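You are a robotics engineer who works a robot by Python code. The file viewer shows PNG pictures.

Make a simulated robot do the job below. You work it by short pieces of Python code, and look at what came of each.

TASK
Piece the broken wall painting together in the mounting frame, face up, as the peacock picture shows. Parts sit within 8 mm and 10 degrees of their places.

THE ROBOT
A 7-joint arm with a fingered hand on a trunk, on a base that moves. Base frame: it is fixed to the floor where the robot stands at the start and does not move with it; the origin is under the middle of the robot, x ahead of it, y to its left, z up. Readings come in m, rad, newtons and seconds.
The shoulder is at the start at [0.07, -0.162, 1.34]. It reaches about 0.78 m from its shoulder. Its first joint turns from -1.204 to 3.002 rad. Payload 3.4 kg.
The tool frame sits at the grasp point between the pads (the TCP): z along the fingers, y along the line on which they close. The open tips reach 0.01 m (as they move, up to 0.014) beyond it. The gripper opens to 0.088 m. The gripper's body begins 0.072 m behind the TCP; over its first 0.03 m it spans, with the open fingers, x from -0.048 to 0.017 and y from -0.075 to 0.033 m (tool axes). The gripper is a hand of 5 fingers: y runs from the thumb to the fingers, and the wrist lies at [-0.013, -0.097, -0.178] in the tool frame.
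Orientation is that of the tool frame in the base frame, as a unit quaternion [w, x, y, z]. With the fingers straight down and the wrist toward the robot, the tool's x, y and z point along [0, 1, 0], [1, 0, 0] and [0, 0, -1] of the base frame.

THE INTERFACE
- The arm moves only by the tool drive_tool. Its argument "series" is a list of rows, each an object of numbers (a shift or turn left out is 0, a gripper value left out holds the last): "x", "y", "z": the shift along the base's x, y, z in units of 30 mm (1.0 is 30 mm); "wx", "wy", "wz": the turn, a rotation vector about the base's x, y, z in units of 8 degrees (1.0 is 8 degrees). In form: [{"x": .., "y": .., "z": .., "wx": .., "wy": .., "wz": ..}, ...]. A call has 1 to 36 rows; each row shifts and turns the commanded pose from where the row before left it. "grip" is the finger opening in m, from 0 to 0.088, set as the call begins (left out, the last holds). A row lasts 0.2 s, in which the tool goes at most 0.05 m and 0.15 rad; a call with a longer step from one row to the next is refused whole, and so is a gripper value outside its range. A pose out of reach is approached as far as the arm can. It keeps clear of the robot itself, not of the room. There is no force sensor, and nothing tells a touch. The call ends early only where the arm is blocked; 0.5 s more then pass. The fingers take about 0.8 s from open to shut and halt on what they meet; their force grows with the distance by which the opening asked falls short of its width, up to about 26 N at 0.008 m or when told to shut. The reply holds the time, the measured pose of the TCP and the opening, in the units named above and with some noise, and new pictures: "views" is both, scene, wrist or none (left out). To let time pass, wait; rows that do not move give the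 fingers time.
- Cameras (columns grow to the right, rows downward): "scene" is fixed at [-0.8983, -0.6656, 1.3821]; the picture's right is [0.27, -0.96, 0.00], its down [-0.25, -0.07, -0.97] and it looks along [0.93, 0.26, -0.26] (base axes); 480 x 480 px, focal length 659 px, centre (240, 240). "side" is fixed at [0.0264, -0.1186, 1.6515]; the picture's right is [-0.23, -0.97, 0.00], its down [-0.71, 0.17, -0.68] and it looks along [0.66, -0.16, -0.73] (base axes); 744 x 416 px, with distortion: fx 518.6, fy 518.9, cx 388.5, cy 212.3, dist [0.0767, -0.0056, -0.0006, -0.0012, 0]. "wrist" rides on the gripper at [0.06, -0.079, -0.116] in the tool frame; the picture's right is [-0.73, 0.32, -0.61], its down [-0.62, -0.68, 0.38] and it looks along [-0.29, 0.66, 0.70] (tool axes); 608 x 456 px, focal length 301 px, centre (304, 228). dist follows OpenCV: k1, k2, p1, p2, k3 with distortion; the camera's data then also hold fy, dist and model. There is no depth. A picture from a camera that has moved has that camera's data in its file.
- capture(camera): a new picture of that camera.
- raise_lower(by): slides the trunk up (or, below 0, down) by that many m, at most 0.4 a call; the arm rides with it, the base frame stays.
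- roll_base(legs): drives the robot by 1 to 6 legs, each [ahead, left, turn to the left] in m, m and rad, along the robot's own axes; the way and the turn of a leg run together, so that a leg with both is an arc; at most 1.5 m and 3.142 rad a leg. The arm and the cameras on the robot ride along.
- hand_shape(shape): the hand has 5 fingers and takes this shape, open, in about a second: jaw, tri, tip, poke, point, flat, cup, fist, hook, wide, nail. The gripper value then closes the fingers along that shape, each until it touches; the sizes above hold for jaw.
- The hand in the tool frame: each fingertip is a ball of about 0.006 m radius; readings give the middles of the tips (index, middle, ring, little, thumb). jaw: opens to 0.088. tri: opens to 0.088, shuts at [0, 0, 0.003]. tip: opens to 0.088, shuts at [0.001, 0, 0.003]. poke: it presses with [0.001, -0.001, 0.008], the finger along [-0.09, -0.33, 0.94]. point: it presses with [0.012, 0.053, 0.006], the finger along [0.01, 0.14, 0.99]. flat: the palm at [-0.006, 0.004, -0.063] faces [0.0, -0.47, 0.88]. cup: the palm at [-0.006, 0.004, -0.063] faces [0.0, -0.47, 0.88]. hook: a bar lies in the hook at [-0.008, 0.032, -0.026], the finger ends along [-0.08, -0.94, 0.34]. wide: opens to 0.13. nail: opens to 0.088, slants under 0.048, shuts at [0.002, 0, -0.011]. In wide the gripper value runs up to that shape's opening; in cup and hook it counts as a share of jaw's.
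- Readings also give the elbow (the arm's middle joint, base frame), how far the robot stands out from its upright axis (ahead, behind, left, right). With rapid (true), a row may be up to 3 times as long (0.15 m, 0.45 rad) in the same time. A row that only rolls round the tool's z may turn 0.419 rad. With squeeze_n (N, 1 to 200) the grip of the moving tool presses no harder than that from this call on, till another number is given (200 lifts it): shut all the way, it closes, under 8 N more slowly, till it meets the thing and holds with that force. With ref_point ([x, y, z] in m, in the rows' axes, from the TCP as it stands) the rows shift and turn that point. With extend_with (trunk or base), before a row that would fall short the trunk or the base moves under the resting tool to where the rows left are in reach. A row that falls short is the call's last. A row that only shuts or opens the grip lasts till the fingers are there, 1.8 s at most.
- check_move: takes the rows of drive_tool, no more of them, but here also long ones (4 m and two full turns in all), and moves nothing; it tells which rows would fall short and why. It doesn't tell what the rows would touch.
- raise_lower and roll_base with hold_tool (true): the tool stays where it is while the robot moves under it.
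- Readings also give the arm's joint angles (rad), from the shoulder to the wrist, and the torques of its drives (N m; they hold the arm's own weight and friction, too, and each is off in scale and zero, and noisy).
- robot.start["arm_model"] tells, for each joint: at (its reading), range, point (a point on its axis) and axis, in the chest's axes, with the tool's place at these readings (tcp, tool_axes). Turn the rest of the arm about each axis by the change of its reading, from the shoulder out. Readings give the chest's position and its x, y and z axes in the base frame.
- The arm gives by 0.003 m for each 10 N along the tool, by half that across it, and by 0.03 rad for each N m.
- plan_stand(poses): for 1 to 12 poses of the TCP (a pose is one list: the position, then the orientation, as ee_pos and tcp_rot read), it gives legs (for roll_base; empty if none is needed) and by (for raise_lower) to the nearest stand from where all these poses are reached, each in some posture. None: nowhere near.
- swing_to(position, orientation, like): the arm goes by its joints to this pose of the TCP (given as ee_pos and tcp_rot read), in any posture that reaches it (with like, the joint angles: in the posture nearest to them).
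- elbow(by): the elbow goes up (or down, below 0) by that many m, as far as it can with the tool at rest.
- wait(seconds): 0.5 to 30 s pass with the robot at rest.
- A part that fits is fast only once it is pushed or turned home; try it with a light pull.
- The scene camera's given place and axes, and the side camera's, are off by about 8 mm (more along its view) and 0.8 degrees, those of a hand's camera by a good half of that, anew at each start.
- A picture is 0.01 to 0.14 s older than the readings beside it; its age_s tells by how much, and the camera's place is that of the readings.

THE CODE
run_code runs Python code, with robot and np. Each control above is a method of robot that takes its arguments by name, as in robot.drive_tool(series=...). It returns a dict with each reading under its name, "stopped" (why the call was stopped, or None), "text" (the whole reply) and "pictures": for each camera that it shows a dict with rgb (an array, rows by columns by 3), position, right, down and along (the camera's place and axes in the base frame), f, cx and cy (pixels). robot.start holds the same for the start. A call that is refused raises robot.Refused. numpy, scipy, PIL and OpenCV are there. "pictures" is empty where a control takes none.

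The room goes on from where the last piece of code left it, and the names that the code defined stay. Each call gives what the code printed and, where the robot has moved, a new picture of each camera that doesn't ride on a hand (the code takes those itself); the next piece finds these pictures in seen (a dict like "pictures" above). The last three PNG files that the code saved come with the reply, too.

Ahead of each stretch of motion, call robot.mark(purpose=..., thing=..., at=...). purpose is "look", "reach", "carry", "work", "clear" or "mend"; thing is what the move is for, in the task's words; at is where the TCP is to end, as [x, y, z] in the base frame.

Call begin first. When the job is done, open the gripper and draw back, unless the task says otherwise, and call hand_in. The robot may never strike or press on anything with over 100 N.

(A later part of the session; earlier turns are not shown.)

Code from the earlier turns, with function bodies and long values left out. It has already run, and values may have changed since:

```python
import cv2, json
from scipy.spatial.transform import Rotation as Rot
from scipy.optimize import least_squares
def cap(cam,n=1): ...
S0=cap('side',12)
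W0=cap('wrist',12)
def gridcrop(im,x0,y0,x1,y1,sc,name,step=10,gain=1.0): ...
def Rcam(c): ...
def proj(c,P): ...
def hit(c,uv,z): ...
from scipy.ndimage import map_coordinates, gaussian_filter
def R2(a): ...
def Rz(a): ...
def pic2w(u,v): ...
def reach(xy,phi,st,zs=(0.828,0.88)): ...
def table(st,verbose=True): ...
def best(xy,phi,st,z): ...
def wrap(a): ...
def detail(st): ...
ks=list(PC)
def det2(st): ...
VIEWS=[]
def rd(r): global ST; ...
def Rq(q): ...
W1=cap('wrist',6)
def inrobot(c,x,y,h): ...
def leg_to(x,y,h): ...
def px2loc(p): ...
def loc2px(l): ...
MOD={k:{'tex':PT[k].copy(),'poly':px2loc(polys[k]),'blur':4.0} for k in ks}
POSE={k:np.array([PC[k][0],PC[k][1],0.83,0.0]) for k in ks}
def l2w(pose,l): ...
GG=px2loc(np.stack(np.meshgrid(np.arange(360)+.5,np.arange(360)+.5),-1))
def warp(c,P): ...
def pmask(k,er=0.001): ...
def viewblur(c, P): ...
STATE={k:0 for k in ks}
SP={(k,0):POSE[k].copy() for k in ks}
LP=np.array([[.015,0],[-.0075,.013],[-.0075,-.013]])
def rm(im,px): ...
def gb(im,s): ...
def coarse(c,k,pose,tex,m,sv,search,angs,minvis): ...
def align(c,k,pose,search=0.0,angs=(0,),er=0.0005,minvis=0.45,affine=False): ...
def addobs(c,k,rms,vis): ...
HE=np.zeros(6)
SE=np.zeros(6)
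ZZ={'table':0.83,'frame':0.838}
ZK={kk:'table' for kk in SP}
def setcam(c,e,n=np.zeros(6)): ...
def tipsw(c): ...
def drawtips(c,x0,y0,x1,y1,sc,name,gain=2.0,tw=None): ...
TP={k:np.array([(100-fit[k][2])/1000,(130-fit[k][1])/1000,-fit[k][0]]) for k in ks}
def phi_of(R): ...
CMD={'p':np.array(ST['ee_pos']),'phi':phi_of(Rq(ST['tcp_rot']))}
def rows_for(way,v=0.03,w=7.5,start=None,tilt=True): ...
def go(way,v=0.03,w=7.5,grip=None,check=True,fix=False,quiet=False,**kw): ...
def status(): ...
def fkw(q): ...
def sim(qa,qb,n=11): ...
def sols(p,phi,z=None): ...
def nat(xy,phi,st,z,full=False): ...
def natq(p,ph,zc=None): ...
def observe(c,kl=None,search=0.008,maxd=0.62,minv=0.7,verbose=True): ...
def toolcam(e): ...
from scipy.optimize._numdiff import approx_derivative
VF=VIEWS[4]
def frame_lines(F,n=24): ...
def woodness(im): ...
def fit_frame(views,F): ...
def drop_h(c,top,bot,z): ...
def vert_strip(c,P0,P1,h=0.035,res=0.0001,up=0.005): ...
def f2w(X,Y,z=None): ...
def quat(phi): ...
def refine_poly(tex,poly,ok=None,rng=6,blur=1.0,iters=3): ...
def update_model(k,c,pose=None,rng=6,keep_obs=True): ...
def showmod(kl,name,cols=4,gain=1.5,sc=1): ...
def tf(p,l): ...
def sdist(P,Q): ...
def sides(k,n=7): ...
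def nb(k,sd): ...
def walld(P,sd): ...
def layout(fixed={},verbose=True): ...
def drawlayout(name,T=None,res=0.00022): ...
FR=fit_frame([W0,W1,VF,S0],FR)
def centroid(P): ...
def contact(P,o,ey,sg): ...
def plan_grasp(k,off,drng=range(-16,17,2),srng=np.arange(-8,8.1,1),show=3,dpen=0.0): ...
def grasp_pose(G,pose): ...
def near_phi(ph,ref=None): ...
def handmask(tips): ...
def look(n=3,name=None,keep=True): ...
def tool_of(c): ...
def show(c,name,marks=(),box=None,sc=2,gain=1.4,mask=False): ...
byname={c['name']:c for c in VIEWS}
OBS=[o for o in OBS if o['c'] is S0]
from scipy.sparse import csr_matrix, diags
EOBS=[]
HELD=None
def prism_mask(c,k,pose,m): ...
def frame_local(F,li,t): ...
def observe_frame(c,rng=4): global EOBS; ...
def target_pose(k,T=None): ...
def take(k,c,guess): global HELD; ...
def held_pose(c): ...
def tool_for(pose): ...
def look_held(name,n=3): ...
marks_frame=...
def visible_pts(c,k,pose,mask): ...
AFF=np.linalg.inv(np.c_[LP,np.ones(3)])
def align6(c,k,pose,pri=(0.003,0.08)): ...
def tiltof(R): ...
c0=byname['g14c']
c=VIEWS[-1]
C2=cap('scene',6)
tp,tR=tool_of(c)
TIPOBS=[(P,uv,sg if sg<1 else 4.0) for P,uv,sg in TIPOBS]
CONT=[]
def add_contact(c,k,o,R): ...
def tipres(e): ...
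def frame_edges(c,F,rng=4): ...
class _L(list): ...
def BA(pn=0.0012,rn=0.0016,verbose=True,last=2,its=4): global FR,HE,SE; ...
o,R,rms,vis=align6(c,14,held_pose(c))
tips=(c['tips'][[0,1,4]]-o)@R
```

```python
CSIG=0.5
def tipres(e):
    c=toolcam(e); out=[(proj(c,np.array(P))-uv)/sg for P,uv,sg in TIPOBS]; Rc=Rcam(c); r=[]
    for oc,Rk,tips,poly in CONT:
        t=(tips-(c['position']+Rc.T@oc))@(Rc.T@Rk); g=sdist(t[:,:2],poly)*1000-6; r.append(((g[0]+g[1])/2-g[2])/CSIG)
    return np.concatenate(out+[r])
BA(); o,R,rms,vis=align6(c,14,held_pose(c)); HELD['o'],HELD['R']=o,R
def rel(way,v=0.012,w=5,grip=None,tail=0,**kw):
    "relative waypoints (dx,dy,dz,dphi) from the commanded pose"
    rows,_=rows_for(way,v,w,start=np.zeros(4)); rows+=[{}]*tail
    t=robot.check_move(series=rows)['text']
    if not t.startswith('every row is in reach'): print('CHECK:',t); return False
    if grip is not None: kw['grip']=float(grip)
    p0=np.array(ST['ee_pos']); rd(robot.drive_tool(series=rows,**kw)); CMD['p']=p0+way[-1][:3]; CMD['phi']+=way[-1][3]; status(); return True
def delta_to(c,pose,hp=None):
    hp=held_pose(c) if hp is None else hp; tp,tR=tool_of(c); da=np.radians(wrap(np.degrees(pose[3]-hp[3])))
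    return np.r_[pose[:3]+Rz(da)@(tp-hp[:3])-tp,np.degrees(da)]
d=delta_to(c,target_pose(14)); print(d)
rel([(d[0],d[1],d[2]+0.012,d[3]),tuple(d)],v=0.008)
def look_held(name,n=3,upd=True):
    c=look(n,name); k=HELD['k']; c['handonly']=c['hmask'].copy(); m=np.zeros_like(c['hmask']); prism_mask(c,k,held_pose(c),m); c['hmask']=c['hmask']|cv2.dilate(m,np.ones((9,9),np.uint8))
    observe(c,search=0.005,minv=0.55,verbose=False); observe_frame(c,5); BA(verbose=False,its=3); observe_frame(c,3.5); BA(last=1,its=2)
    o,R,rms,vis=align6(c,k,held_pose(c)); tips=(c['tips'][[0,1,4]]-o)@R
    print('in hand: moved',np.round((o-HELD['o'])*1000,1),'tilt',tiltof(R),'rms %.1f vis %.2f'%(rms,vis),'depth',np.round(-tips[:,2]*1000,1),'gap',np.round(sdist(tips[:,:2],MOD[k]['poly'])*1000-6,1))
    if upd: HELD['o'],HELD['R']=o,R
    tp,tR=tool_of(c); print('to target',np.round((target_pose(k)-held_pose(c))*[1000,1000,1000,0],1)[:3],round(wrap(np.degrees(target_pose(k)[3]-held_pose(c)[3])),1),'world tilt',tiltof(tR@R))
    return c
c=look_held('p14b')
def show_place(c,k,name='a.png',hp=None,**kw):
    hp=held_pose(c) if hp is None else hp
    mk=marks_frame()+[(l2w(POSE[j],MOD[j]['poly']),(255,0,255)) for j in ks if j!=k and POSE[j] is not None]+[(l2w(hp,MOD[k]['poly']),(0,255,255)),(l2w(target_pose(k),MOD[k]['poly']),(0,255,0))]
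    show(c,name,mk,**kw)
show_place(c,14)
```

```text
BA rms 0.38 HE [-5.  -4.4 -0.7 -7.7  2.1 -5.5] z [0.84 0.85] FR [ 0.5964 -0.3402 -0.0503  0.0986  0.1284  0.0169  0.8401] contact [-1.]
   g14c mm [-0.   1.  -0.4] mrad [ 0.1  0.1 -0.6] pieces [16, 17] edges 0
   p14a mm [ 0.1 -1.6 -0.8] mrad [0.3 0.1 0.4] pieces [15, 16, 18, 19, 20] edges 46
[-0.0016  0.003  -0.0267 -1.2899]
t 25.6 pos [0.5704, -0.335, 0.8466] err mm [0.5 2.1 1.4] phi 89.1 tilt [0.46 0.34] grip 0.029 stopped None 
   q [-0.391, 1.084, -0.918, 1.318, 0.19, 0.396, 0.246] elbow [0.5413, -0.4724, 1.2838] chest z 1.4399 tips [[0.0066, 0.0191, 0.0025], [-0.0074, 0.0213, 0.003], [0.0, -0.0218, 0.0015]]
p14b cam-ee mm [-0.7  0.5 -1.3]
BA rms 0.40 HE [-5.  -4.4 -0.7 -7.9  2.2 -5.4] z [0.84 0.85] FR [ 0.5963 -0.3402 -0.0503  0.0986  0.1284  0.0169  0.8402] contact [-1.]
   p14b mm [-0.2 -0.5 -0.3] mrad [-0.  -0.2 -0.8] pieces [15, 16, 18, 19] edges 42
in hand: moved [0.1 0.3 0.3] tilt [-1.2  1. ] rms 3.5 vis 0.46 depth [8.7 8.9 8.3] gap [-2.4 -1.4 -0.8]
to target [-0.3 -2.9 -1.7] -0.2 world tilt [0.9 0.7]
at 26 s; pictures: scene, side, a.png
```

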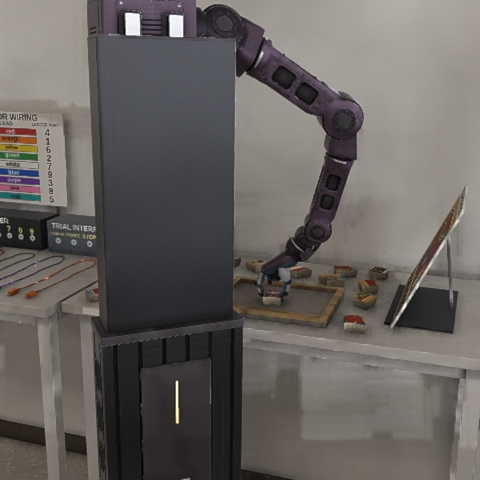

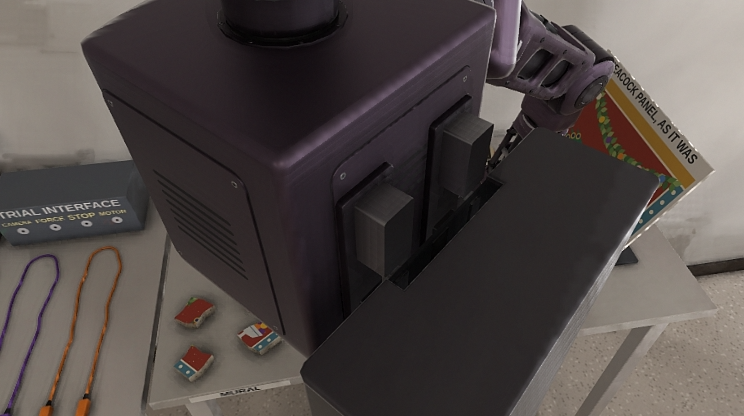

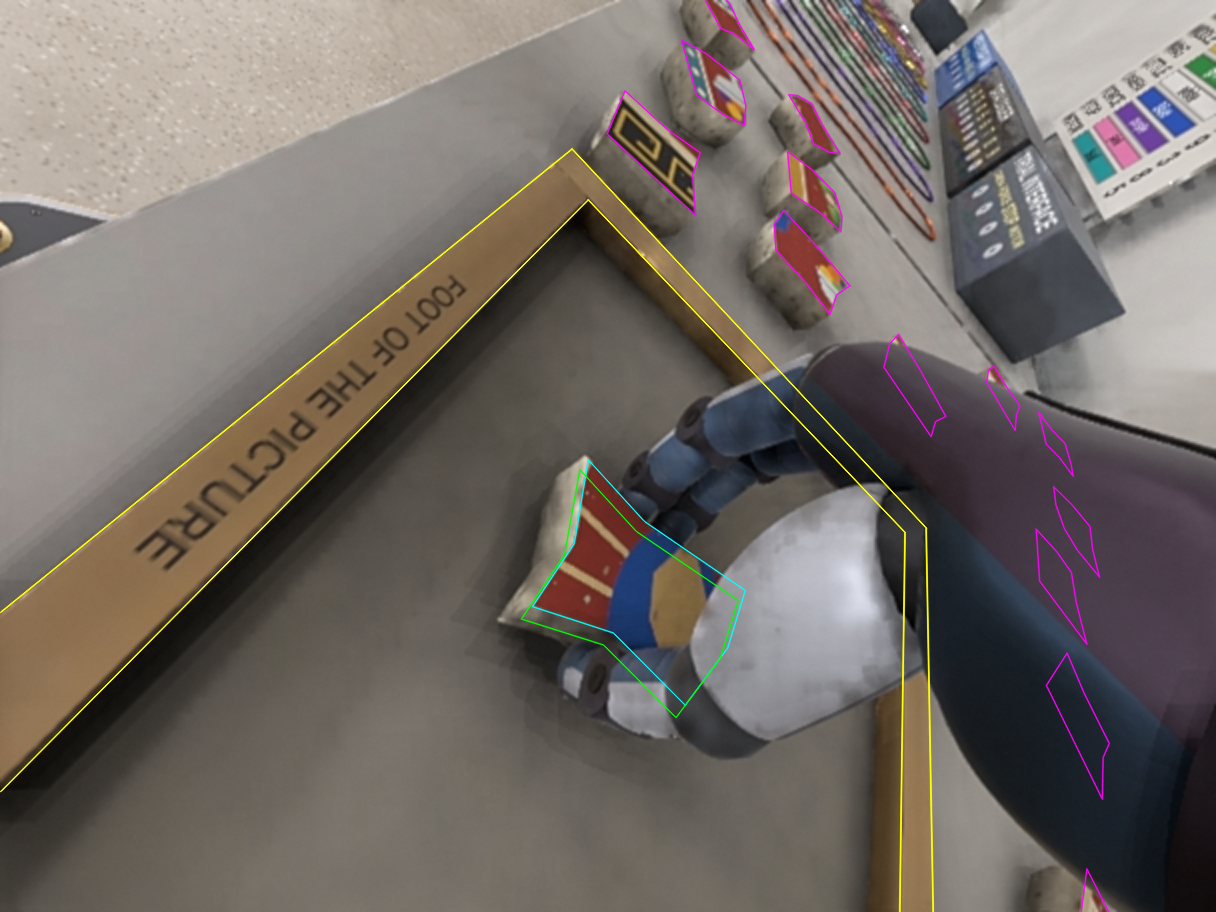

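```python
CP=np.array([0.5696,-0.3359,0.8456])   # commanded position, summed from the rows
def drive(rows,**kw):
    global CP
    rd(robot.drive_tool(series=rows,**kw)); CP=CP+0.03*np.array([sum(r.get(a,0) for r in rows) for a in 'xyz'])
def status():
    R=Rq(ST['tcp_rot']); ph=phi_of(R)
    print('t',ST['time_s'],'pos',ST['ee_pos'],'e mm',np.round((np.array(ST['ee_pos'])-CP)*1000,1),'phi %.1f/%.1f'%(ph,CMD['phi']),'tilt',np.round(np.degrees(R[:2,2]),2),'grip',ST['grip_width'],'stopped',ST['stopped'],'\n   q',ST['joint angles'],'elbow',ST['elbow'],'chest z',ST['chest position'][2],'tips',[ST['fingertips'][i] for i in(0,1,4)])
def chk(rows):
    t=robot.check_move(series=rows[:36])['text']
    if not t.startswith('every row is in reach'): print('CHECK:',t.split('\n')[0]); return False
    return True
def rel(way,v=0.012,w=5,grip=None,tail=0,**kw):
    rows,_=rows_for(way,v,w,start=np.zeros(4))
    if not chk(rows): return False
    rows+=[{}]*tail
    if grip is not None: kw['grip']=float(grip)
    drive(rows,**kw); CMD['phi']+=way[-1][3]; status(); return True
def go(way,v=0.03,w=7.5,grip=None,dry=False,**kw):
    rows,_=rows_for(way,v,w,start=np.r_[CP,CMD['phi']])
    if len(rows)>36: print('too long',len(rows)); return False
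    if not chk(rows): return False
    if dry: return True
    if grip is not None: kw['grip']=float(grip)
    drive(rows,**kw); CMD['phi']=way[-1][3]; status(); return True
def trunk(z,hold=False):
    global CP
    by=float(z-ST['chest position'][2]); z0=ST['chest position'][2]
    rd(robot.raise_lower(by=by,hold_tool=hold) if hold else robot.raise_lower(by=by))
    if not hold: CP=CP+[0,0,by]
    status()
CMD['phi']=88.9
rel([(0,-0.0024,-0.0012,0)])
c=look_held('p14c')
```

```text
t 26.0 pos [0.5699, -0.3357, 0.8451] e mm [0.3 2.6 0.7] phi 89.1/88.9 tilt [0.46 0.34] grip 0.0289 stopped None 
   q [-0.394, 1.082, -0.915, 1.311, 0.19, 0.403, 0.244] elbow [0.5413, -0.4724, 1.2838] chest z 1.4394 tips [[0.0066, 0.0191, 0.0025], [-0.0074, 0.0213, 0.003], [0.0, -0.0218, 0.0015]]
p14c cam-ee mm [-0.3  0.1 -0.5]
BA rms 0.40 HE [-5.  -4.4 -0.7 -7.6  2.4 -5.3] z [0.84 0.85] FR [ 0.5963 -0.3401 -0.0503  0.0986  0.1284  0.0169  0.8403] contact [-1.]
   p14c mm [-0.1 -0.9 -0.1] mrad [ 1.9  0.5 -0.2] pieces [15, 16, 18, 19] edges 42
in hand: moved [-0.2  0.   0.3] tilt [-0.1 -0.2] rms 3.7 vis 0.46 depth [8.7 9.2 7.6] gap [-2.5 -1.7 -0.5]
to target [-0.3 -1.6 -0.7] -1.1 world tilt [-0.2 -0.5]
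at 26 s; pictures: scene, side
```

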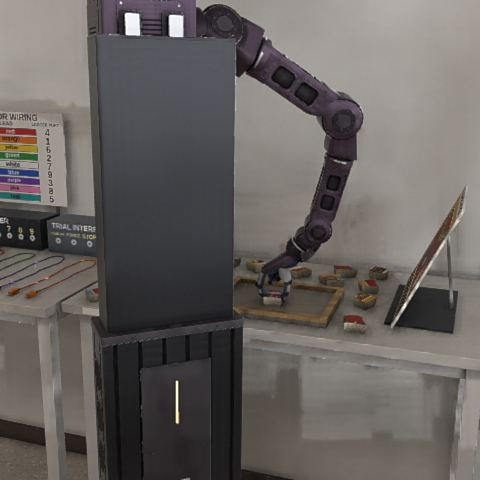

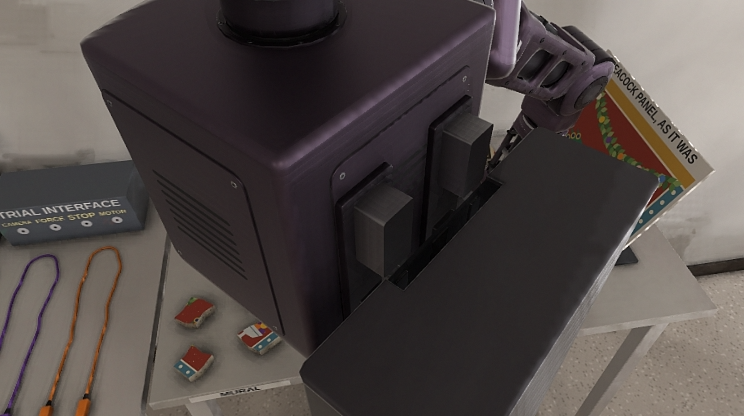

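```python
rel([(0,-0.0008,0,-0.9)],tail=2)
c=look_held('p14d')
```

```text
t 26.6 pos [0.5705, -0.3375, 0.8463] e mm [0.9 1.6 1.9] phi 88.1/88.0 tilt [ 0.46 -0.01] grip 0.0289 stopped None 
   q [-0.408, 1.08, -0.899, 1.314, 0.206, 0.394, 0.237] elbow [0.5361, -0.4728, 1.2782] chest z 1.4394 tips [[0.0076, 0.0191, 0.0029], [-0.0074, 0.0213, 0.003], [0.0, -0.0218, 0.0015]]
p14d cam-ee mm [-0.9  0.6 -1.7]
BA rms 0.41 HE [-5.  -4.5 -0.7 -7.6  2.4 -5.3] z [0.8401 0.8501] FR [ 0.5963 -0.3401 -0.0503  0.0986  0.1284  0.0169  0.8404] contact [-0.9]
   p14d mm [-0.2 -1.  -1. ] mrad [0.1 0.  0. ] pieces [15, 16, 18, 19] edges 43
in hand: moved [-0.1  0.3 -0.1] tilt [-0.2 -0.4] rms 3.6 vis 0.44 depth [9.4 9.4 7.6] gap [-2.8 -2.1 -0.2]
to target [-0.8 -0.3 -0.7] -0.8 world tilt [-0.3 -0.5]
at 27 s; pictures: scene, side
```

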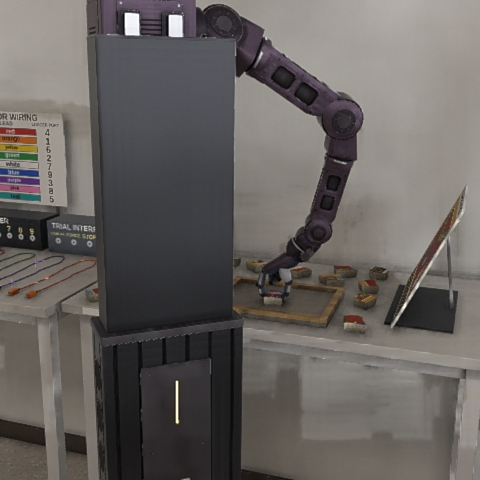

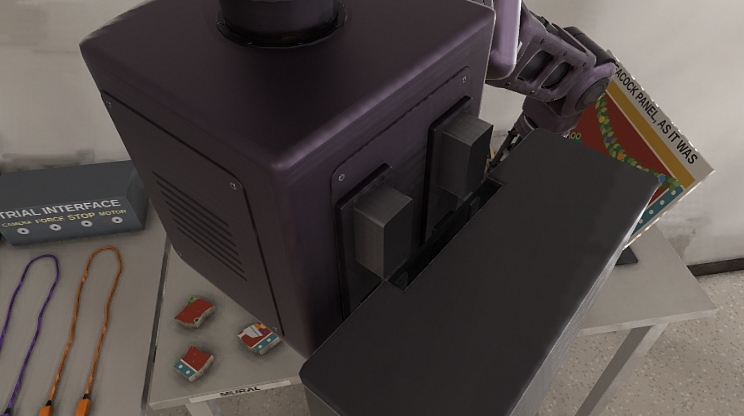

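```python
PLACED=[]
def release(open_by=0.016,up=0.055,name=None,hold=3):
    global HELD
    k=HELD['k']; c=VIEWS[-1]; hp=held_pose(c); hp[2]=ZZ['frame']
    robot.mark(purpose='clear',thing=NAME[k],at=[float(x) for x in CP+[0,0,up]])
    rows,_=rows_for([(0,0,up,0)],0.022,5,start=np.zeros(4))
    drive([{}]*hold+rows,grip=float(ST['grip_width']+open_by)); status()
    HELD=None; POSE[k]=hp; SP[(k,STATE[k])]=hp.copy(); ZK[(k,STATE[k])]='frame'; PLACED.append(k)
    return survey('r%d'%k)
def resid(k):
    t=target_pose(k); d=R2(-FR[2])@(POSE[k][:2]-t[:2])*1000; return round(float(d[0]),1),round(float(d[1]),1),round(float(wrap(np.degrees(POSE[k][3]-t[3]))),1)
def survey(name,n=3):
    c=look(n,name); moved=[]
    observe(c,search=0.005,minv=0.5,verbose=False); observe_frame(c,5); BA(verbose=False,its=3); observe_frame(c,3.5); BA(last=1,its=2)
    check_obs(c)
    print('placed:',{k:resid(k) for k in PLACED}); return c
def check_obs(c):
    out={}
    for o in OBS:
        if o['c'] is c:
            P=hit(c,o['uv'],SP[(o['k'],o['st'])][2]); e=P-l2w(SP[(o['k'],o['st'])],LP); px=np.abs(proj(c,l2w(SP[(o['k'],o['st'])],LP))-o['uv']).max()
            if px>0.7: out[o['k']]=(np.round(e.mean(0)[:2]*1000,1),round(px,1),round(o['rms'],1),round(o['vis'],2))
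    if out: print('misfits',out)
def show_all(c,name='a.png',**kw):
    show(c,name,marks_frame()+[(l2w(POSE[j],MOD[j]['poly']),(255,0,255)) for j in ks if POSE[j] is not None],**kw)
NAME={1:'small meander fragment',2:"fragment with the peacock's tail",3:'lower right corner fragment',4:'upper left corner fragment',5:'fragment with the column and the tail eyes',6:"fragment with the peacock's head",7:'middle meander fragment',8:'upper right corner fragment',9:'top middle fragment',10:'garland fragment with the yellow flower',11:'fragment with the beak',12:'fragment with the column shaft',13:'left meander fragment',14:"fragment with the peacock's body",15:'fragment with the left half of the bowl',16:'garland fragment with the pink flower',17:'red fragment with one tail eye',18:'fragment with the right half of the bowl',19:'lower left corner fragment',20:'fragment with the blue border'}
c=release(); show_all(c)
def seqrows(way,start=None):
    P=np.array([np.r_[CP,CMD['phi']] if start is None else start]+[list(w) for w in way]); D=np.diff(P,axis=0)
    return [dict(x=float(d[0]/.03),y=float(d[1]/.03),z=float(d[2]/.03),wz=float(d[3]/8)) for d in D]
def test(k,G,dz=0,pick_turn=0,place_turn=0):
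    "check pick and place from the present state; dz emulates nothing but a different tool height"
    gx,gy,gp=grasp_pose(G,POSE[k]); gp=near_phi(gp)+pick_turn; tx,ty,tp=grasp_pose(G,target_pose(k)); tp=near_phi(tp,gp)+place_turn
    way=[(gx,gy,0.93+dz,gp),(gx,gy,0.835+dz,gp),(gx,gy,0.9+dz,gp),((gx+tx)/2,(gy+ty)/2,0.9+dz,(gp+tp)/2),(tx,ty,0.9+dz,tp),(tx,ty,0.845+dz,tp)]
    print(k,'phi %.0f -> %.0f -> %.0f'%(CMD['phi'],gp,tp),robot.check_move(series=seqrows(way))['text'].split('\n')[0])
for k,off in ((19,0),(19,90),(18,90),(18,-90),(20,-90),(8,0),(5,90),(16,0),(13,0)):
    G=plan_grasp(k,off,show=1,srng=np.arange(-8,8.1,2),drng=range(-16,17,4)); test(k,G)
```

```text
t 29.1 pos [0.5709, -0.3391, 0.9005] e mm [1.3 0.  1.1] phi 88.1/88.0 tilt [ 0.45 -0.24] grip 0.0451 stopped None 
   q [-0.66, 1.241, -0.684, 1.595, 0.353, 0.302, 0.126] elbow [0.5488, -0.4972, 1.3326] chest z 1.4397 tips [[0.0078, 0.0276, 0.0031], [-0.0082, 0.0286, 0.0036], [0.0004, -0.0295, 0.0021]]
r14 cam-ee mm [-2.6  1.8  0.3]
BA rms 0.43 HE [-5.  -4.5 -0.8 -7.4  2.5 -5.5] z [0.8402 0.8509] FR [ 0.5962 -0.34   -0.0505  0.0986  0.1284  0.0169  0.8405] contact [-0.9]
   r14 mm [-0.1 -1.2 -0.9] mrad [ 1.6 -1.2  1. ] pieces [14, 15, 16, 18, 19, 20] edges 46
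placed: {14: (0.5, -0.6, 0.4)}
cost 1.82 d 4 s 6 width 44.9 (0, 0, -4) -0.0
19 phi 88 -> 103 -> 1 every row is in reach
cost 1.78 d 0 s -6 width 45.3 (0, 0, -4) -0.0
19 phi 88 -> 189 -> 87 every row is in reach
cost 5.21 d -8 s 8 width 52.0 (2, -14, 7) 0.5
18 phi 88 -> 24 -> 79 every row is in reach
cost 1.00 d 0 s -2 width 51.8 (-1, -1, -6) 0.2
18 phi 88 -> 212 -> 267 every row is in reach
cost 0.52 d 0 s -2 width 41.7 (-1, -1, -4) 0.2
20 phi 88 -> 134 -> 267 every row is in reach
cost 1.92 d 0 s 0 width 46.8 (0, 0, 10) 0.1
8 phi 88 -> 25 -> -3 would fall short: row 2 (row 2: the arm is stretched; short by 0.006 m and 0.0 rad; another posture of the arm reaches the last pose; with extend_with the robot looks for a place from which the rows are in reach)
cost 0.25 d 0 s 0 width 47.9 (-1, -1, -2) 0.2
5 phi 88 -> 52 -> 87 would fall short: row 2 (row 2: the arm is stretched; short by 0.033 m and 0.0 rad; another posture of the arm reaches the last pose; with extend_with the robot looks for a place from which the rows are in reach)
cost 0.26 d 0 s -2 width 54.8 (1, 1, -2) -0.1
16 phi 88 -> 193 -> 357 would fall short: row 2, 5, 6 (row 2: the arm is stretched; short by 0.011 m and 0.0 rad; another posture of the arm reaches the last pose; with extend_with the robot looks for a place from which the rows are in reach)
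cost 3.81 d -12 s 2 width 50.0 (3, -5, 12) 0.4
13 phi 88 -> 58 -> -15 every row is in reach
at 29 s; pictures: scene, side, a.png
```

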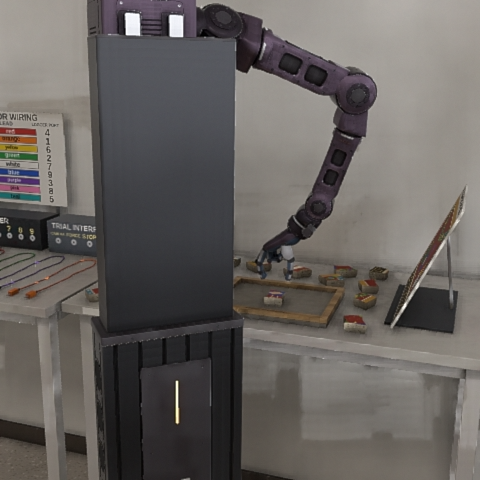

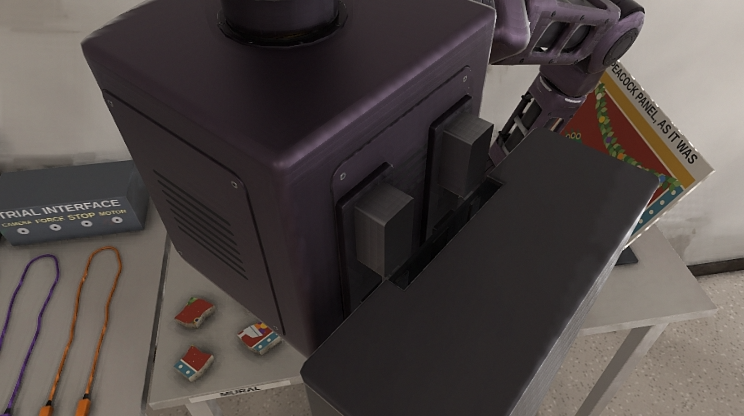

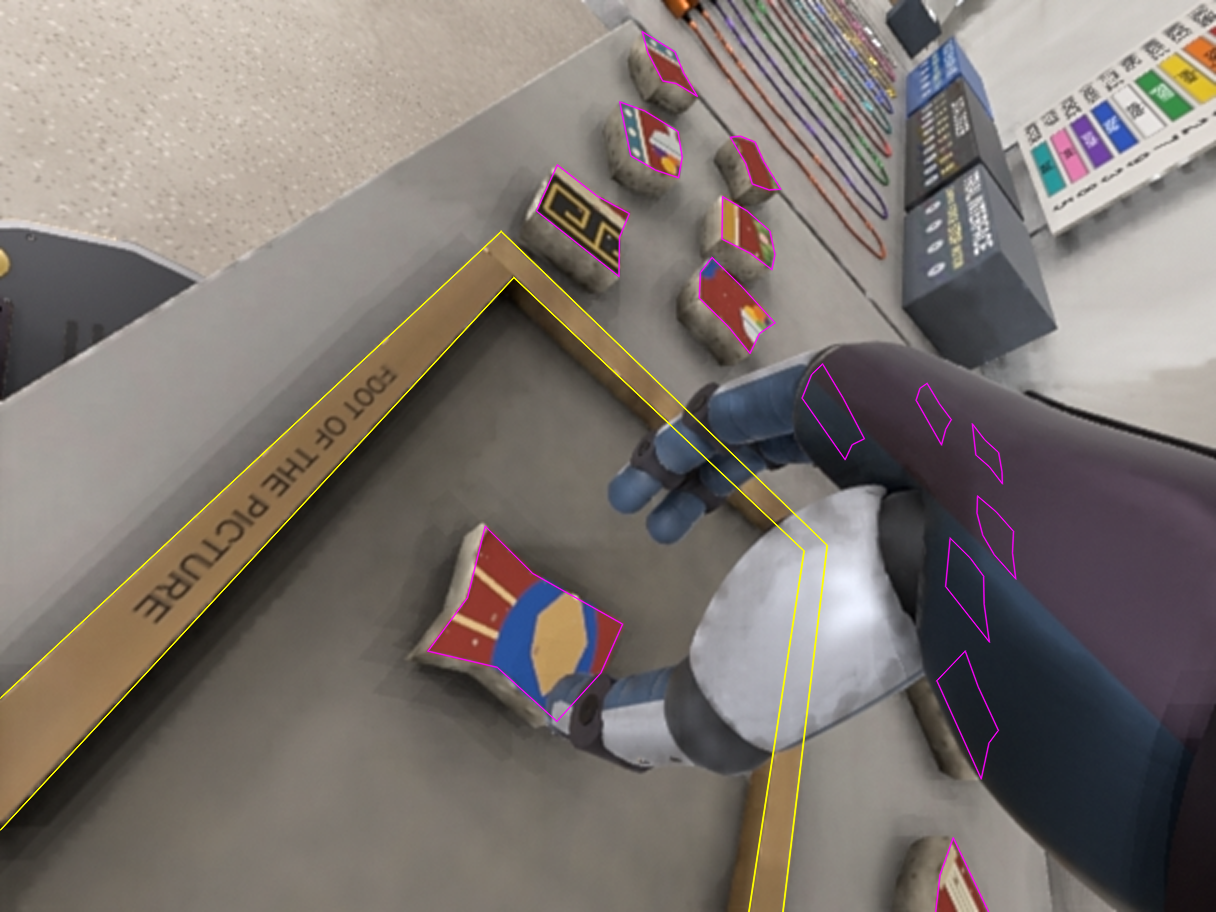

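```python
def approach(k,off,turn=0,via=(),h=0.098,extra=0.018,dry=False,**kw):
    global G
    G=plan_grasp(k,off,show=1,**kw); gx,gy,gp=grasp_pose(G,POSE[k]); gp=near_phi(gp)+turn
    if not dry: robot.mark(purpose='reach',thing=NAME[k],at=[float(gx),float(gy),float(ZZ['table']-0.003)])
    return go(list(via)+[(gx,gy,ZZ['table']+h,gp)],grip=min(0.086,G['w']+extra),dry=dry)
def inspect_pick(k,off,upd=True,**kw):
    global G
    c=survey('h%d'%k,4)
    oo=[o for o in OBS if o['c'] is c and o['k']==k]
    p,rms,vis=align(c,k,POSE[k],search=0.003); print('vis',vis,'rms',rms)
    if upd and vis>0.9:
        update_model(k,c,p,rng=5); G=plan_grasp(k,off,show=2,**kw)
    gx,gy,gp=grasp_pose(G,p); a=np.radians(gp); ey=np.array([np.cos(a),np.sin(a),0]); ex=np.array([-ey[1],ey[0],0]); o=np.array([gx,gy,p[2]]); hw=c['tips'][0][1]
    th=np.linspace(0,2*np.pi,16)[:,None]; circ=0.006*np.c_[np.cos(th),np.sin(th),0*th]
    tipsP=[o+ey*hw+ex*.007,o+ey*hw-ex*.007,o-ey*hw]
    clr=min(sdist(np.array(tipsP)[:,:2],l2w(POSE[j],MOD[j]['poly'])[:,:2]).min() for j in ks if j!=k and POSE[j] is not None)-0.006
    print('clearance to others mm %.1f'%(clr*1000),'to itself',np.round(sdist(np.array(tipsP)[:,:2],l2w(p,MOD[k]['poly'])[:,:2])*1000-6,1))
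    show(c,'a.png',[(l2w(POSE[j],MOD[j]['poly']),(255,0,255)) for j in ks if POSE[j] is not None and j!=k]+[(l2w(p,MOD[k]['poly']),(0,255,255))]+[(t_+circ,(0,255,0)) for t_ in tipsP],sc=1.5)
    showmod([k],'b.png',cols=1,sc=2)
    return c,p
if approach(19,0): c,p=inspect_pick(19,0)
```

```text
cost 1.38 d 4 s 5 width 45.0 (0, 0, -4) -0.0
t 31.4 pos [0.51, -0.1342, 0.9384] e mm [ 0.6 -0.6  0.2] phi 103.1/103.1 tilt [ 0.13 -0.1 ] grip 0.0628 stopped None 
   q [-0.021, 1.065, -1.138, 2.051, 0.396, -0.419, 0.017] elbow [0.5835, -0.4348, 1.2663] chest z 1.4404 tips [[0.0079, 0.0371, 0.0033], [-0.0076, 0.0382, 0.0031], [-0.0007, -0.038, 0.0021]]
h19 cam-ee mm [-1.9  0.7 -1.2]
BA rms 0.44 HE [-4.9 -4.5 -0.7 -7.4  2.6 -5.2] z [0.8401 0.8508] FR [ 0.5963 -0.3402 -0.0502  0.0986  0.1284  0.0168  0.8406] contact [-1.1]
   h19 mm [-0.8  1.5  0.3] mrad [-0.9  1.3 -1.4] pieces [12, 18, 19, 20] edges 6
placed: {14: (0.6, -0.4, 0.4)}
vis 1.0 rms 6.22063219379792
cost 1.42 d 4 s 5 width 45.4 (1, 1, -4) -0.2
cost 1.65 d 6 s 4 width 45.5 (-1, -1, -6) 0.3
clearance to others mm 41.4 to itself [8.5 8.1 8.4]
at 31 s; pictures: scene, side, a.png, b.png
```

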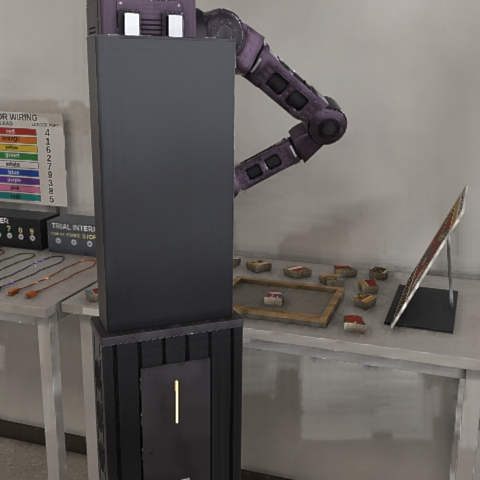

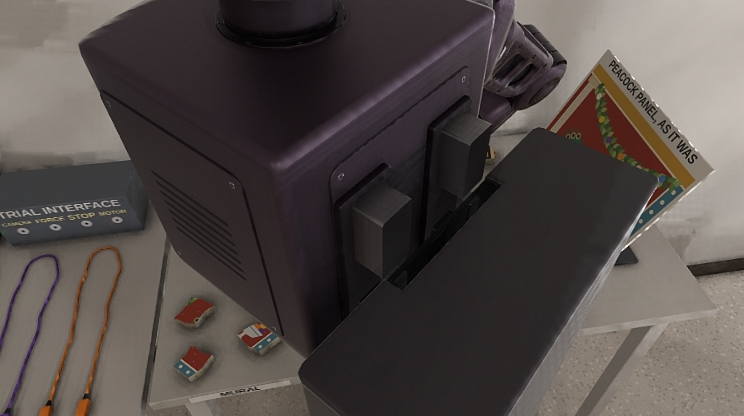

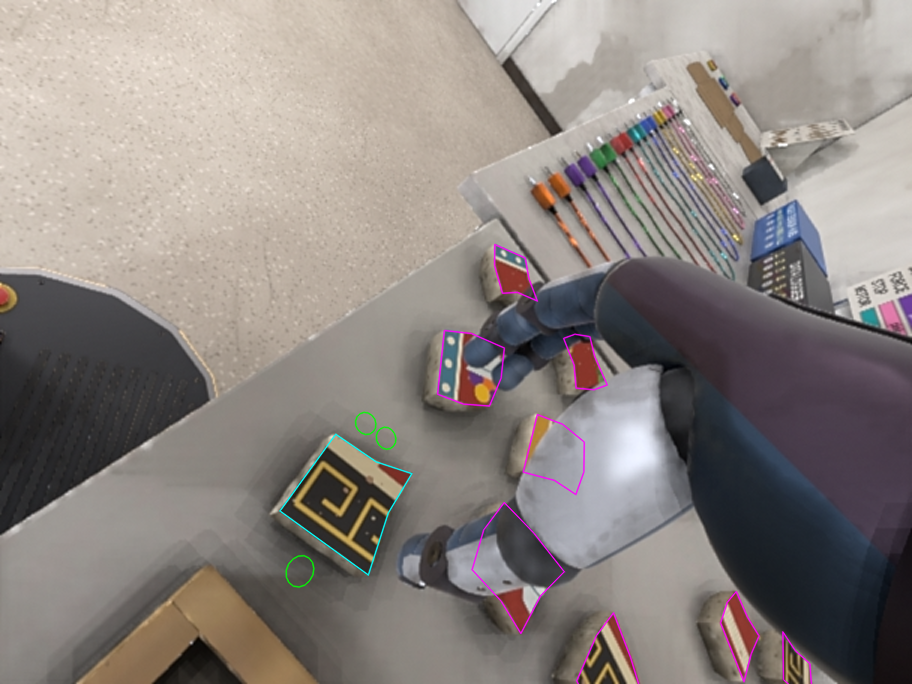

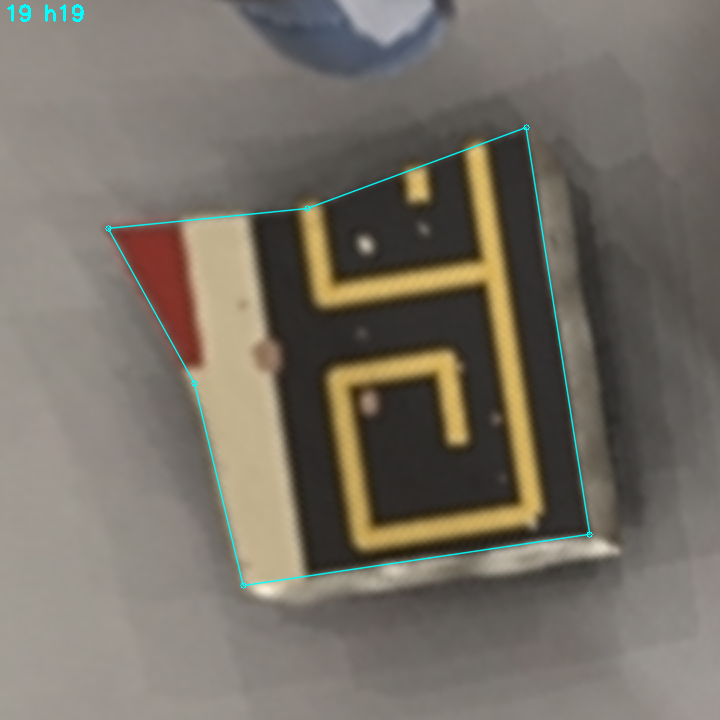

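```python
def plan_grasp(k,off,drng=range(-16,17,2),srng=np.arange(-7,7.1,1),show=3,dpen=0.0):
    P=tf(TP[k],MOD[k]['poly']); cg=centroid(P); out=[]
    for d in drng:
        a=np.radians(off+d); ey=np.array([np.cos(a),np.sin(a)]); ex=np.array([-ey[1],ey[0]])
        for s_ in srng:
            o=cg+ex*s_/1000
            (y1,n1),(y2,n2),(y3,n3)=contact(P,o+ex*0.007,ey,1),contact(P,o-ex*0.007,ey,1),contact(P,o,ey,-1)
            cost=((y1-y2)*1000/0.7)**2+((n1+n2)/2/8)**2+(n3/7)**2+(s_/3)**2+(max(abs(n1),abs(n2))/25)**2+(d/25)**2+dpen*d
            out.append((cost,d,s_,o+ey*((y1+y2)/2-y3)/2,(y1+y2)/2+y3-0.012,(round(n1),round(n2),round(n3)),round((y1-y2)*1000,1)))
    out.sort(key=lambda x:x[0])
    for x in out[:show]: print('cost %.2f d %d s %.0f width %.1f'%(x[0],x[1],x[2],x[4]*1000),x[5],x[6])
    b=out[0]
    return dict(k=k,loc=(b[3]-TP[k][:2])@R2(TP[k][2]),ang=off+b[1]-np.degrees(TP[k][2]),w=b[4],off=off+b[1])
MID=np.array([0,-0.0003,0.0027])
def descend(c,p,depth):
    k=G['k']; gx,gy,gp=grasp_pose(G,p); tp,tR=tool_of(c); e=np.array(ST['ee_pos'])-CP
    d=np.array([gx,gy,p[2]-depth])-(tp+tR@MID)+0.5*e; dp=wrap(gp-phi_of(tR)); print('descend',d,dp)
    if not rel([(d[0],d[1],d[2]+0.025,dp),(d[0],d[1],d[2],dp)],v=0.02,tail=1): return None
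    c=look(3,'g%d'%k); o,R,rms,vis=align6(c,k,p); tips=(c['tips'][[0,1,4]]-o)@R; tp,tR=tool_of(c)
    gl=o+R@np.r_[G['loc'],0]
    print('at grasp: offset in tool mm',np.round((gl-MID)[:2]*1000,1),'depth',np.round(-tips[:,2]*1000,1),'gap',np.round(sdist(tips[:,:2],MOD[k]['poly'])*1000-6,1),'tilt',tiltof(R),'rms %.1f vis %.2f'%(rms,vis))
    return dict(c=c,o=o,R=R,depth=float(-tips[:,2].mean()),off=(gl-MID)[:2],gap=sdist(tips[:,:2],MOD[k]['poly'])-0.006,tR=tR)
def close(S,depth,squeeze=10):
    global HELD
    k=G['k']; row={}
    dz=S['depth']-depth; dxy=S['tR']@np.r_[S['off'],0]
    if abs(dz)>0.0012: row['z']=float(dz/0.03)
    if np.linalg.norm(dxy)>0.002: row['x']=float(dxy[0]/.03); row['y']=float(dxy[1]/.03)
    if row: print('trim',row); drive([row,{}])
    drive([{},{},{},{}],grip=0.0,squeeze_n=squeeze); status()
    c=look(3,'c%d'%k); tp,tR=tool_of(c); g=POSE[k].copy()
    o,R,rms,vis=align6(c,k,g); tips=(c['tips'][[0,1,4]]-o)@R
    HELD=dict(k=k,o=o,R=R); POSE[k]=None; STATE[k]+=1
    print('held: shift in tool',np.round((o-S['o'])*1000,1),'turn %.1f'%np.degrees(Rot.from_matrix(R@S['R'].T).as_rotvec()[2]),'depth',np.round(-tips[:,2]*1000,1),'gap',np.round(sdist(tips[:,:2],MOD[k]['poly'])*1000-6,1),'tilt',tiltof(R),'rms %.1f vis %.2f'%(rms,vis))
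    show(c,'a.png',[(l2w(held_pose(c),MOD[k]['poly']),(0,255,255))],box=(200,170,440,410),sc=3)
    return c
G=plan_grasp(19,0)
S=descend(c,p,0.0055)
if S and S['gap'].min()>0.002 and 0.002<S['depth']<0.009: c=close(S,0.0055)
```

```text
cost 1.95 d 8 s 0 width 46.4 (-3, 12, -8) 0.0
cost 2.17 d 8 s -1 width 46.6 (-3, 12, -8) -0.2
cost 2.26 d 8 s 1 width 46.2 (-3, 12, -8) 0.3
descend [ 0.0064 -0.0002 -0.1008] 4.065959208875597
t 33.9 pos [0.5163, -0.1343, 0.837] e mm [ 0.5 -0.5 -0.5] phi 107.2/107.2 tilt [-0.03  0.23] grip 0.0628 stopped None 
   q [0.19, 0.867, -1.449, 1.557, 0.578, -0.108, -0.183] elbow [0.5847, -0.3785, 1.2236] chest z 1.4404 tips [[0.0079, 0.0371, 0.0033], [-0.0076, 0.0382, 0.0031], [-0.0007, -0.038, 0.0021]]
g19 cam-ee mm [-2.6  1.2 -1.2]
at grasp: offset in tool mm [-0.3  1.3] depth [7.4 7.2 6.4] gap [6.9 7.8 9.6] tilt [-0.   0.1] rms 5.3 vis 0.83
trim {'z': 0.05030409559056966}
t 36.4 pos [0.5163, -0.1344, 0.8379] e mm [ 0.5 -0.6 -1.1] phi 107.2/107.2 tilt [-0.03  0.23] grip 0.0415 stopped None 
   q [0.192, 0.871, -1.447, 1.564, 0.578, -0.112, -0.182] elbow [0.5861, -0.3828, 1.2242] chest z 1.4404 tips [[0.0089, 0.0266, 0.0031], [-0.0076, 0.0276, 0.0027], [-0.0005, -0.028, 0.0024]]
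c19 cam-ee mm [-1.8  0.9 -0.9]
held: shift in tool [-0.  -1.8  1.1] turn -0.4 depth [6.2 5.8 5.5] gap [-1.9 -0.9 -2. ] tilt [-0.1 -0. ] rms 3.9 vis 0.67
at 36 s; pictures: scene, side, a.png
```

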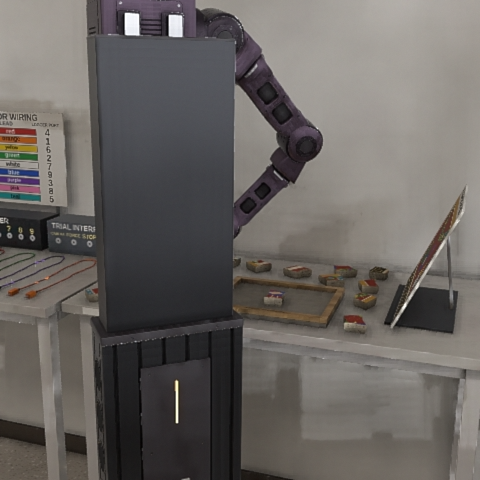

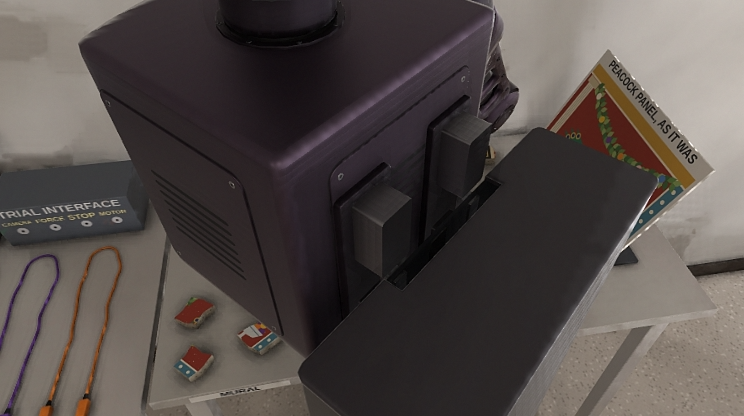

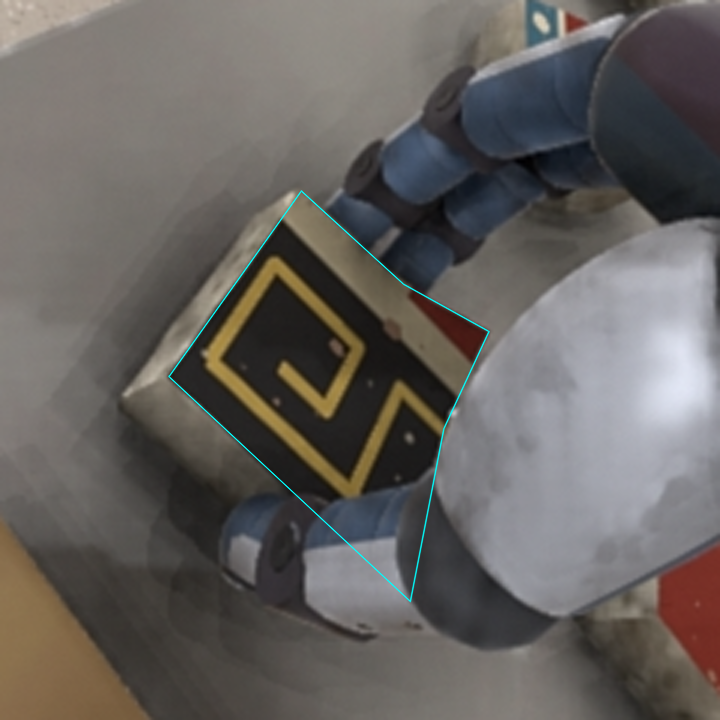

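```python
BIAS=np.array([0,0,0.0])
def carry(hov=0.026,turn=0,via=None,zc=0.905,lift=True,dry=False):
    k=HELD['k']; tg,ph=tool_for(target_pose(k)); ph=near_phi(ph)+turn; tg=tg+BIAS
    if not dry: robot.mark(purpose='carry',thing=NAME[k],at=[float(x) for x in tg])
    way=[(CP[0],CP[1],CP[2]+0.035,CMD['phi'])] if lift else []
    way+=list(via) if via is not None else [((CP[0]+tg[0])/2,(CP[1]+tg[1])/2,zc,(CMD['phi']+ph)/2)]
    way+=[(tg[0],tg[1],tg[2]+hov+0.015,ph),(tg[0],tg[1],tg[2]+hov,ph)]
    return go(way,dry=dry)
if carry(0.018):
    c=look_held('p19a'); add_contact(c,19,HELD['o'],HELD['R']); show_place(c,19)
```

```text
t 42.1 pos [0.5273, -0.2334, 0.8656] e mm [-0.4  0.2 -0.1] phi 4.9/4.7 tilt [-0.07 -0.25] grip 0.0407 stopped None 
   q [-0.752, 0.401, -0.325, 1.815, -0.747, -0.812, 1.573] elbow [0.3454, -0.4342, 1.2093] chest z 1.4396 tips [[0.0087, 0.0271, 0.0043], [-0.0078, 0.0262, 0.003], [0.0001, -0.0281, 0.0025]]
p19a cam-ee mm [ 1.  -1.6 -2.5]
BA rms 0.44 HE [-4.9 -4.4 -0.7 -7.5  2.6 -5.2] z [0.8402 0.8508] FR [ 0.5964 -0.3402 -0.0502  0.0987  0.1284  0.0168  0.8406] contact [-1.]
   p19a mm [-1.1  0.2 -0.7] mrad [-0.2 -0.2  0.2] pieces [3, 4, 13, 15] edges 28
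in hand: moved [0.1 0.2 0.5] tilt [0.3 0.2] rms 4.5 vis 0.65 depth [6.8 5.6 5.2] gap [-1.6 -2.5 -1.6]
to target [  0.7   0.1 -15.5] 0.1 world tilt [0.2 0.5]
at 42 s; pictures: scene, side, a.png
```

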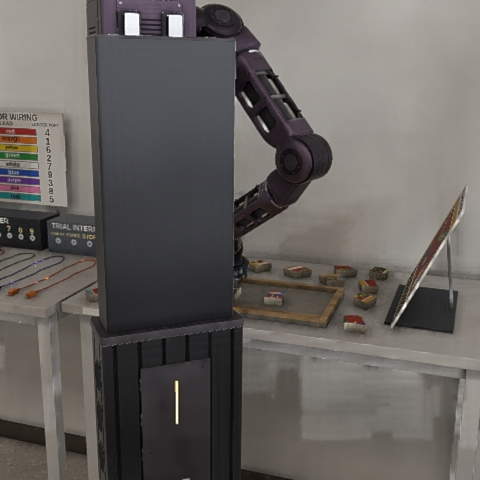

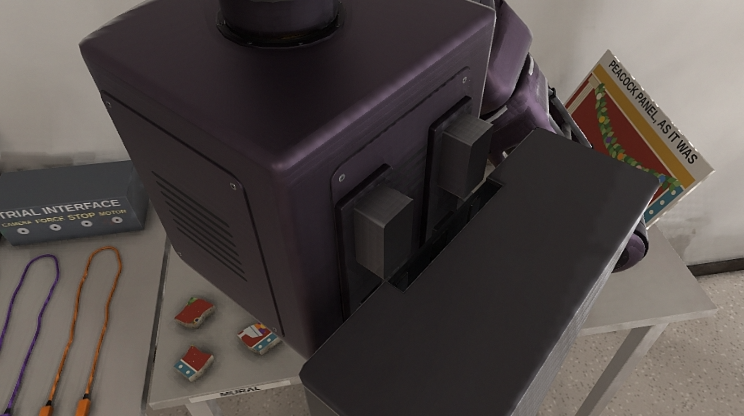

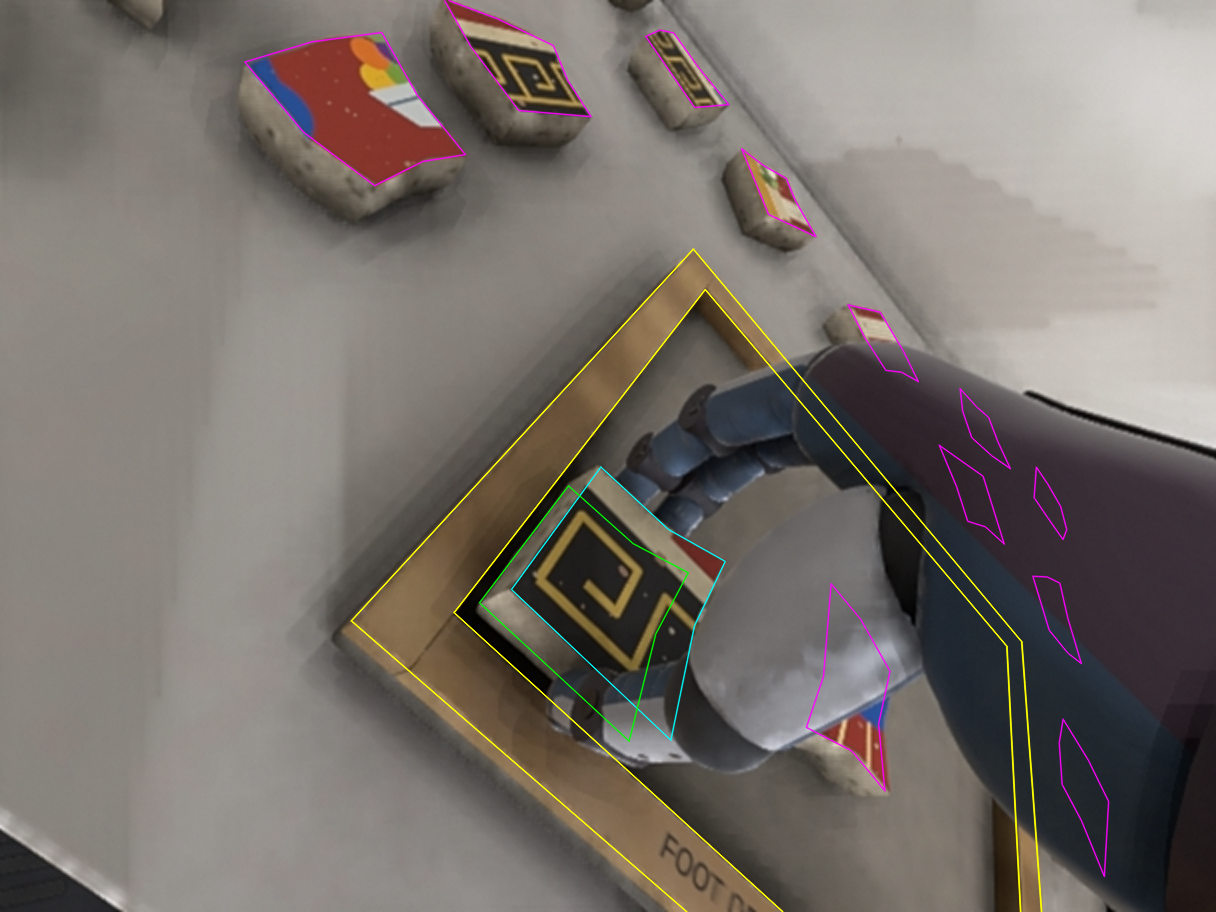

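```python
def lower(c,short=0.0,bias=(0,0),v=0.007):
    k=HELD['k']; t=target_pose(k); t[2]+=short; t[:2]+=R2(FR[2])@np.array(bias); d=delta_to(c,t); e=np.array(ST['ee_pos'])-CP
    d[:2]+=0.3*e[:2]; print('lower',np.round(d[:3]*1000,1),round(d[3],1))
    way=[(d[0],d[1],min(d[2]*0.3,0) if d[2]<-0.012 else d[2]*0.5,d[3]),tuple(d)]
    if rel(way,v=v,tail=1): return look_held('p%db'%k)
c=lower(c,0.0008); show_place(c,19,box=(150,130,450,430),sc=3)
```

```text
lower [  0.6   0.2 -14.7] 0.1
t 43.1 pos [0.5276, -0.2332, 0.8532] e mm [-0.7  0.2  2.2] phi 4.9/4.8 tilt [-0.15 -0.17] grip 0.0407 stopped None 
   q [-0.728, 0.384, -0.325, 1.754, -0.764, -0.777, 1.592] elbow [0.3478, -0.4276, 1.2056] chest z 1.4401 tips [[0.0087, 0.0271, 0.0043], [-0.0078, 0.0262, 0.003], [0.0001, -0.0281, 0.0025]]
p19b cam-ee mm [-0.6 -0.5 -1.5]
BA rms 0.43 HE [-5.  -4.4 -0.8 -7.4  2.3 -5. ] z [0.8403 0.851 ] FR [ 0.5963 -0.3403 -0.0503  0.0987  0.1285  0.0168  0.8407] contact [-0.6 -0.5]
   p19b mm [ 0.2 -0.  -1.2] mrad [ 1.7  0.3 -1.3] pieces [3, 4, 5, 13, 15] edges 29
in hand: moved [-0.1 -0.1 -0.1] tilt [0.4 0.2] rms 4.5 vis 0.65 depth [6.8 5.6 5.3] gap [-1.6 -2.4 -1.7]
to target [-0.1 -0.3 -3.1] 0.1 world tilt [0.3 0.6]
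at 43 s; pictures: scene, side, a.png
```

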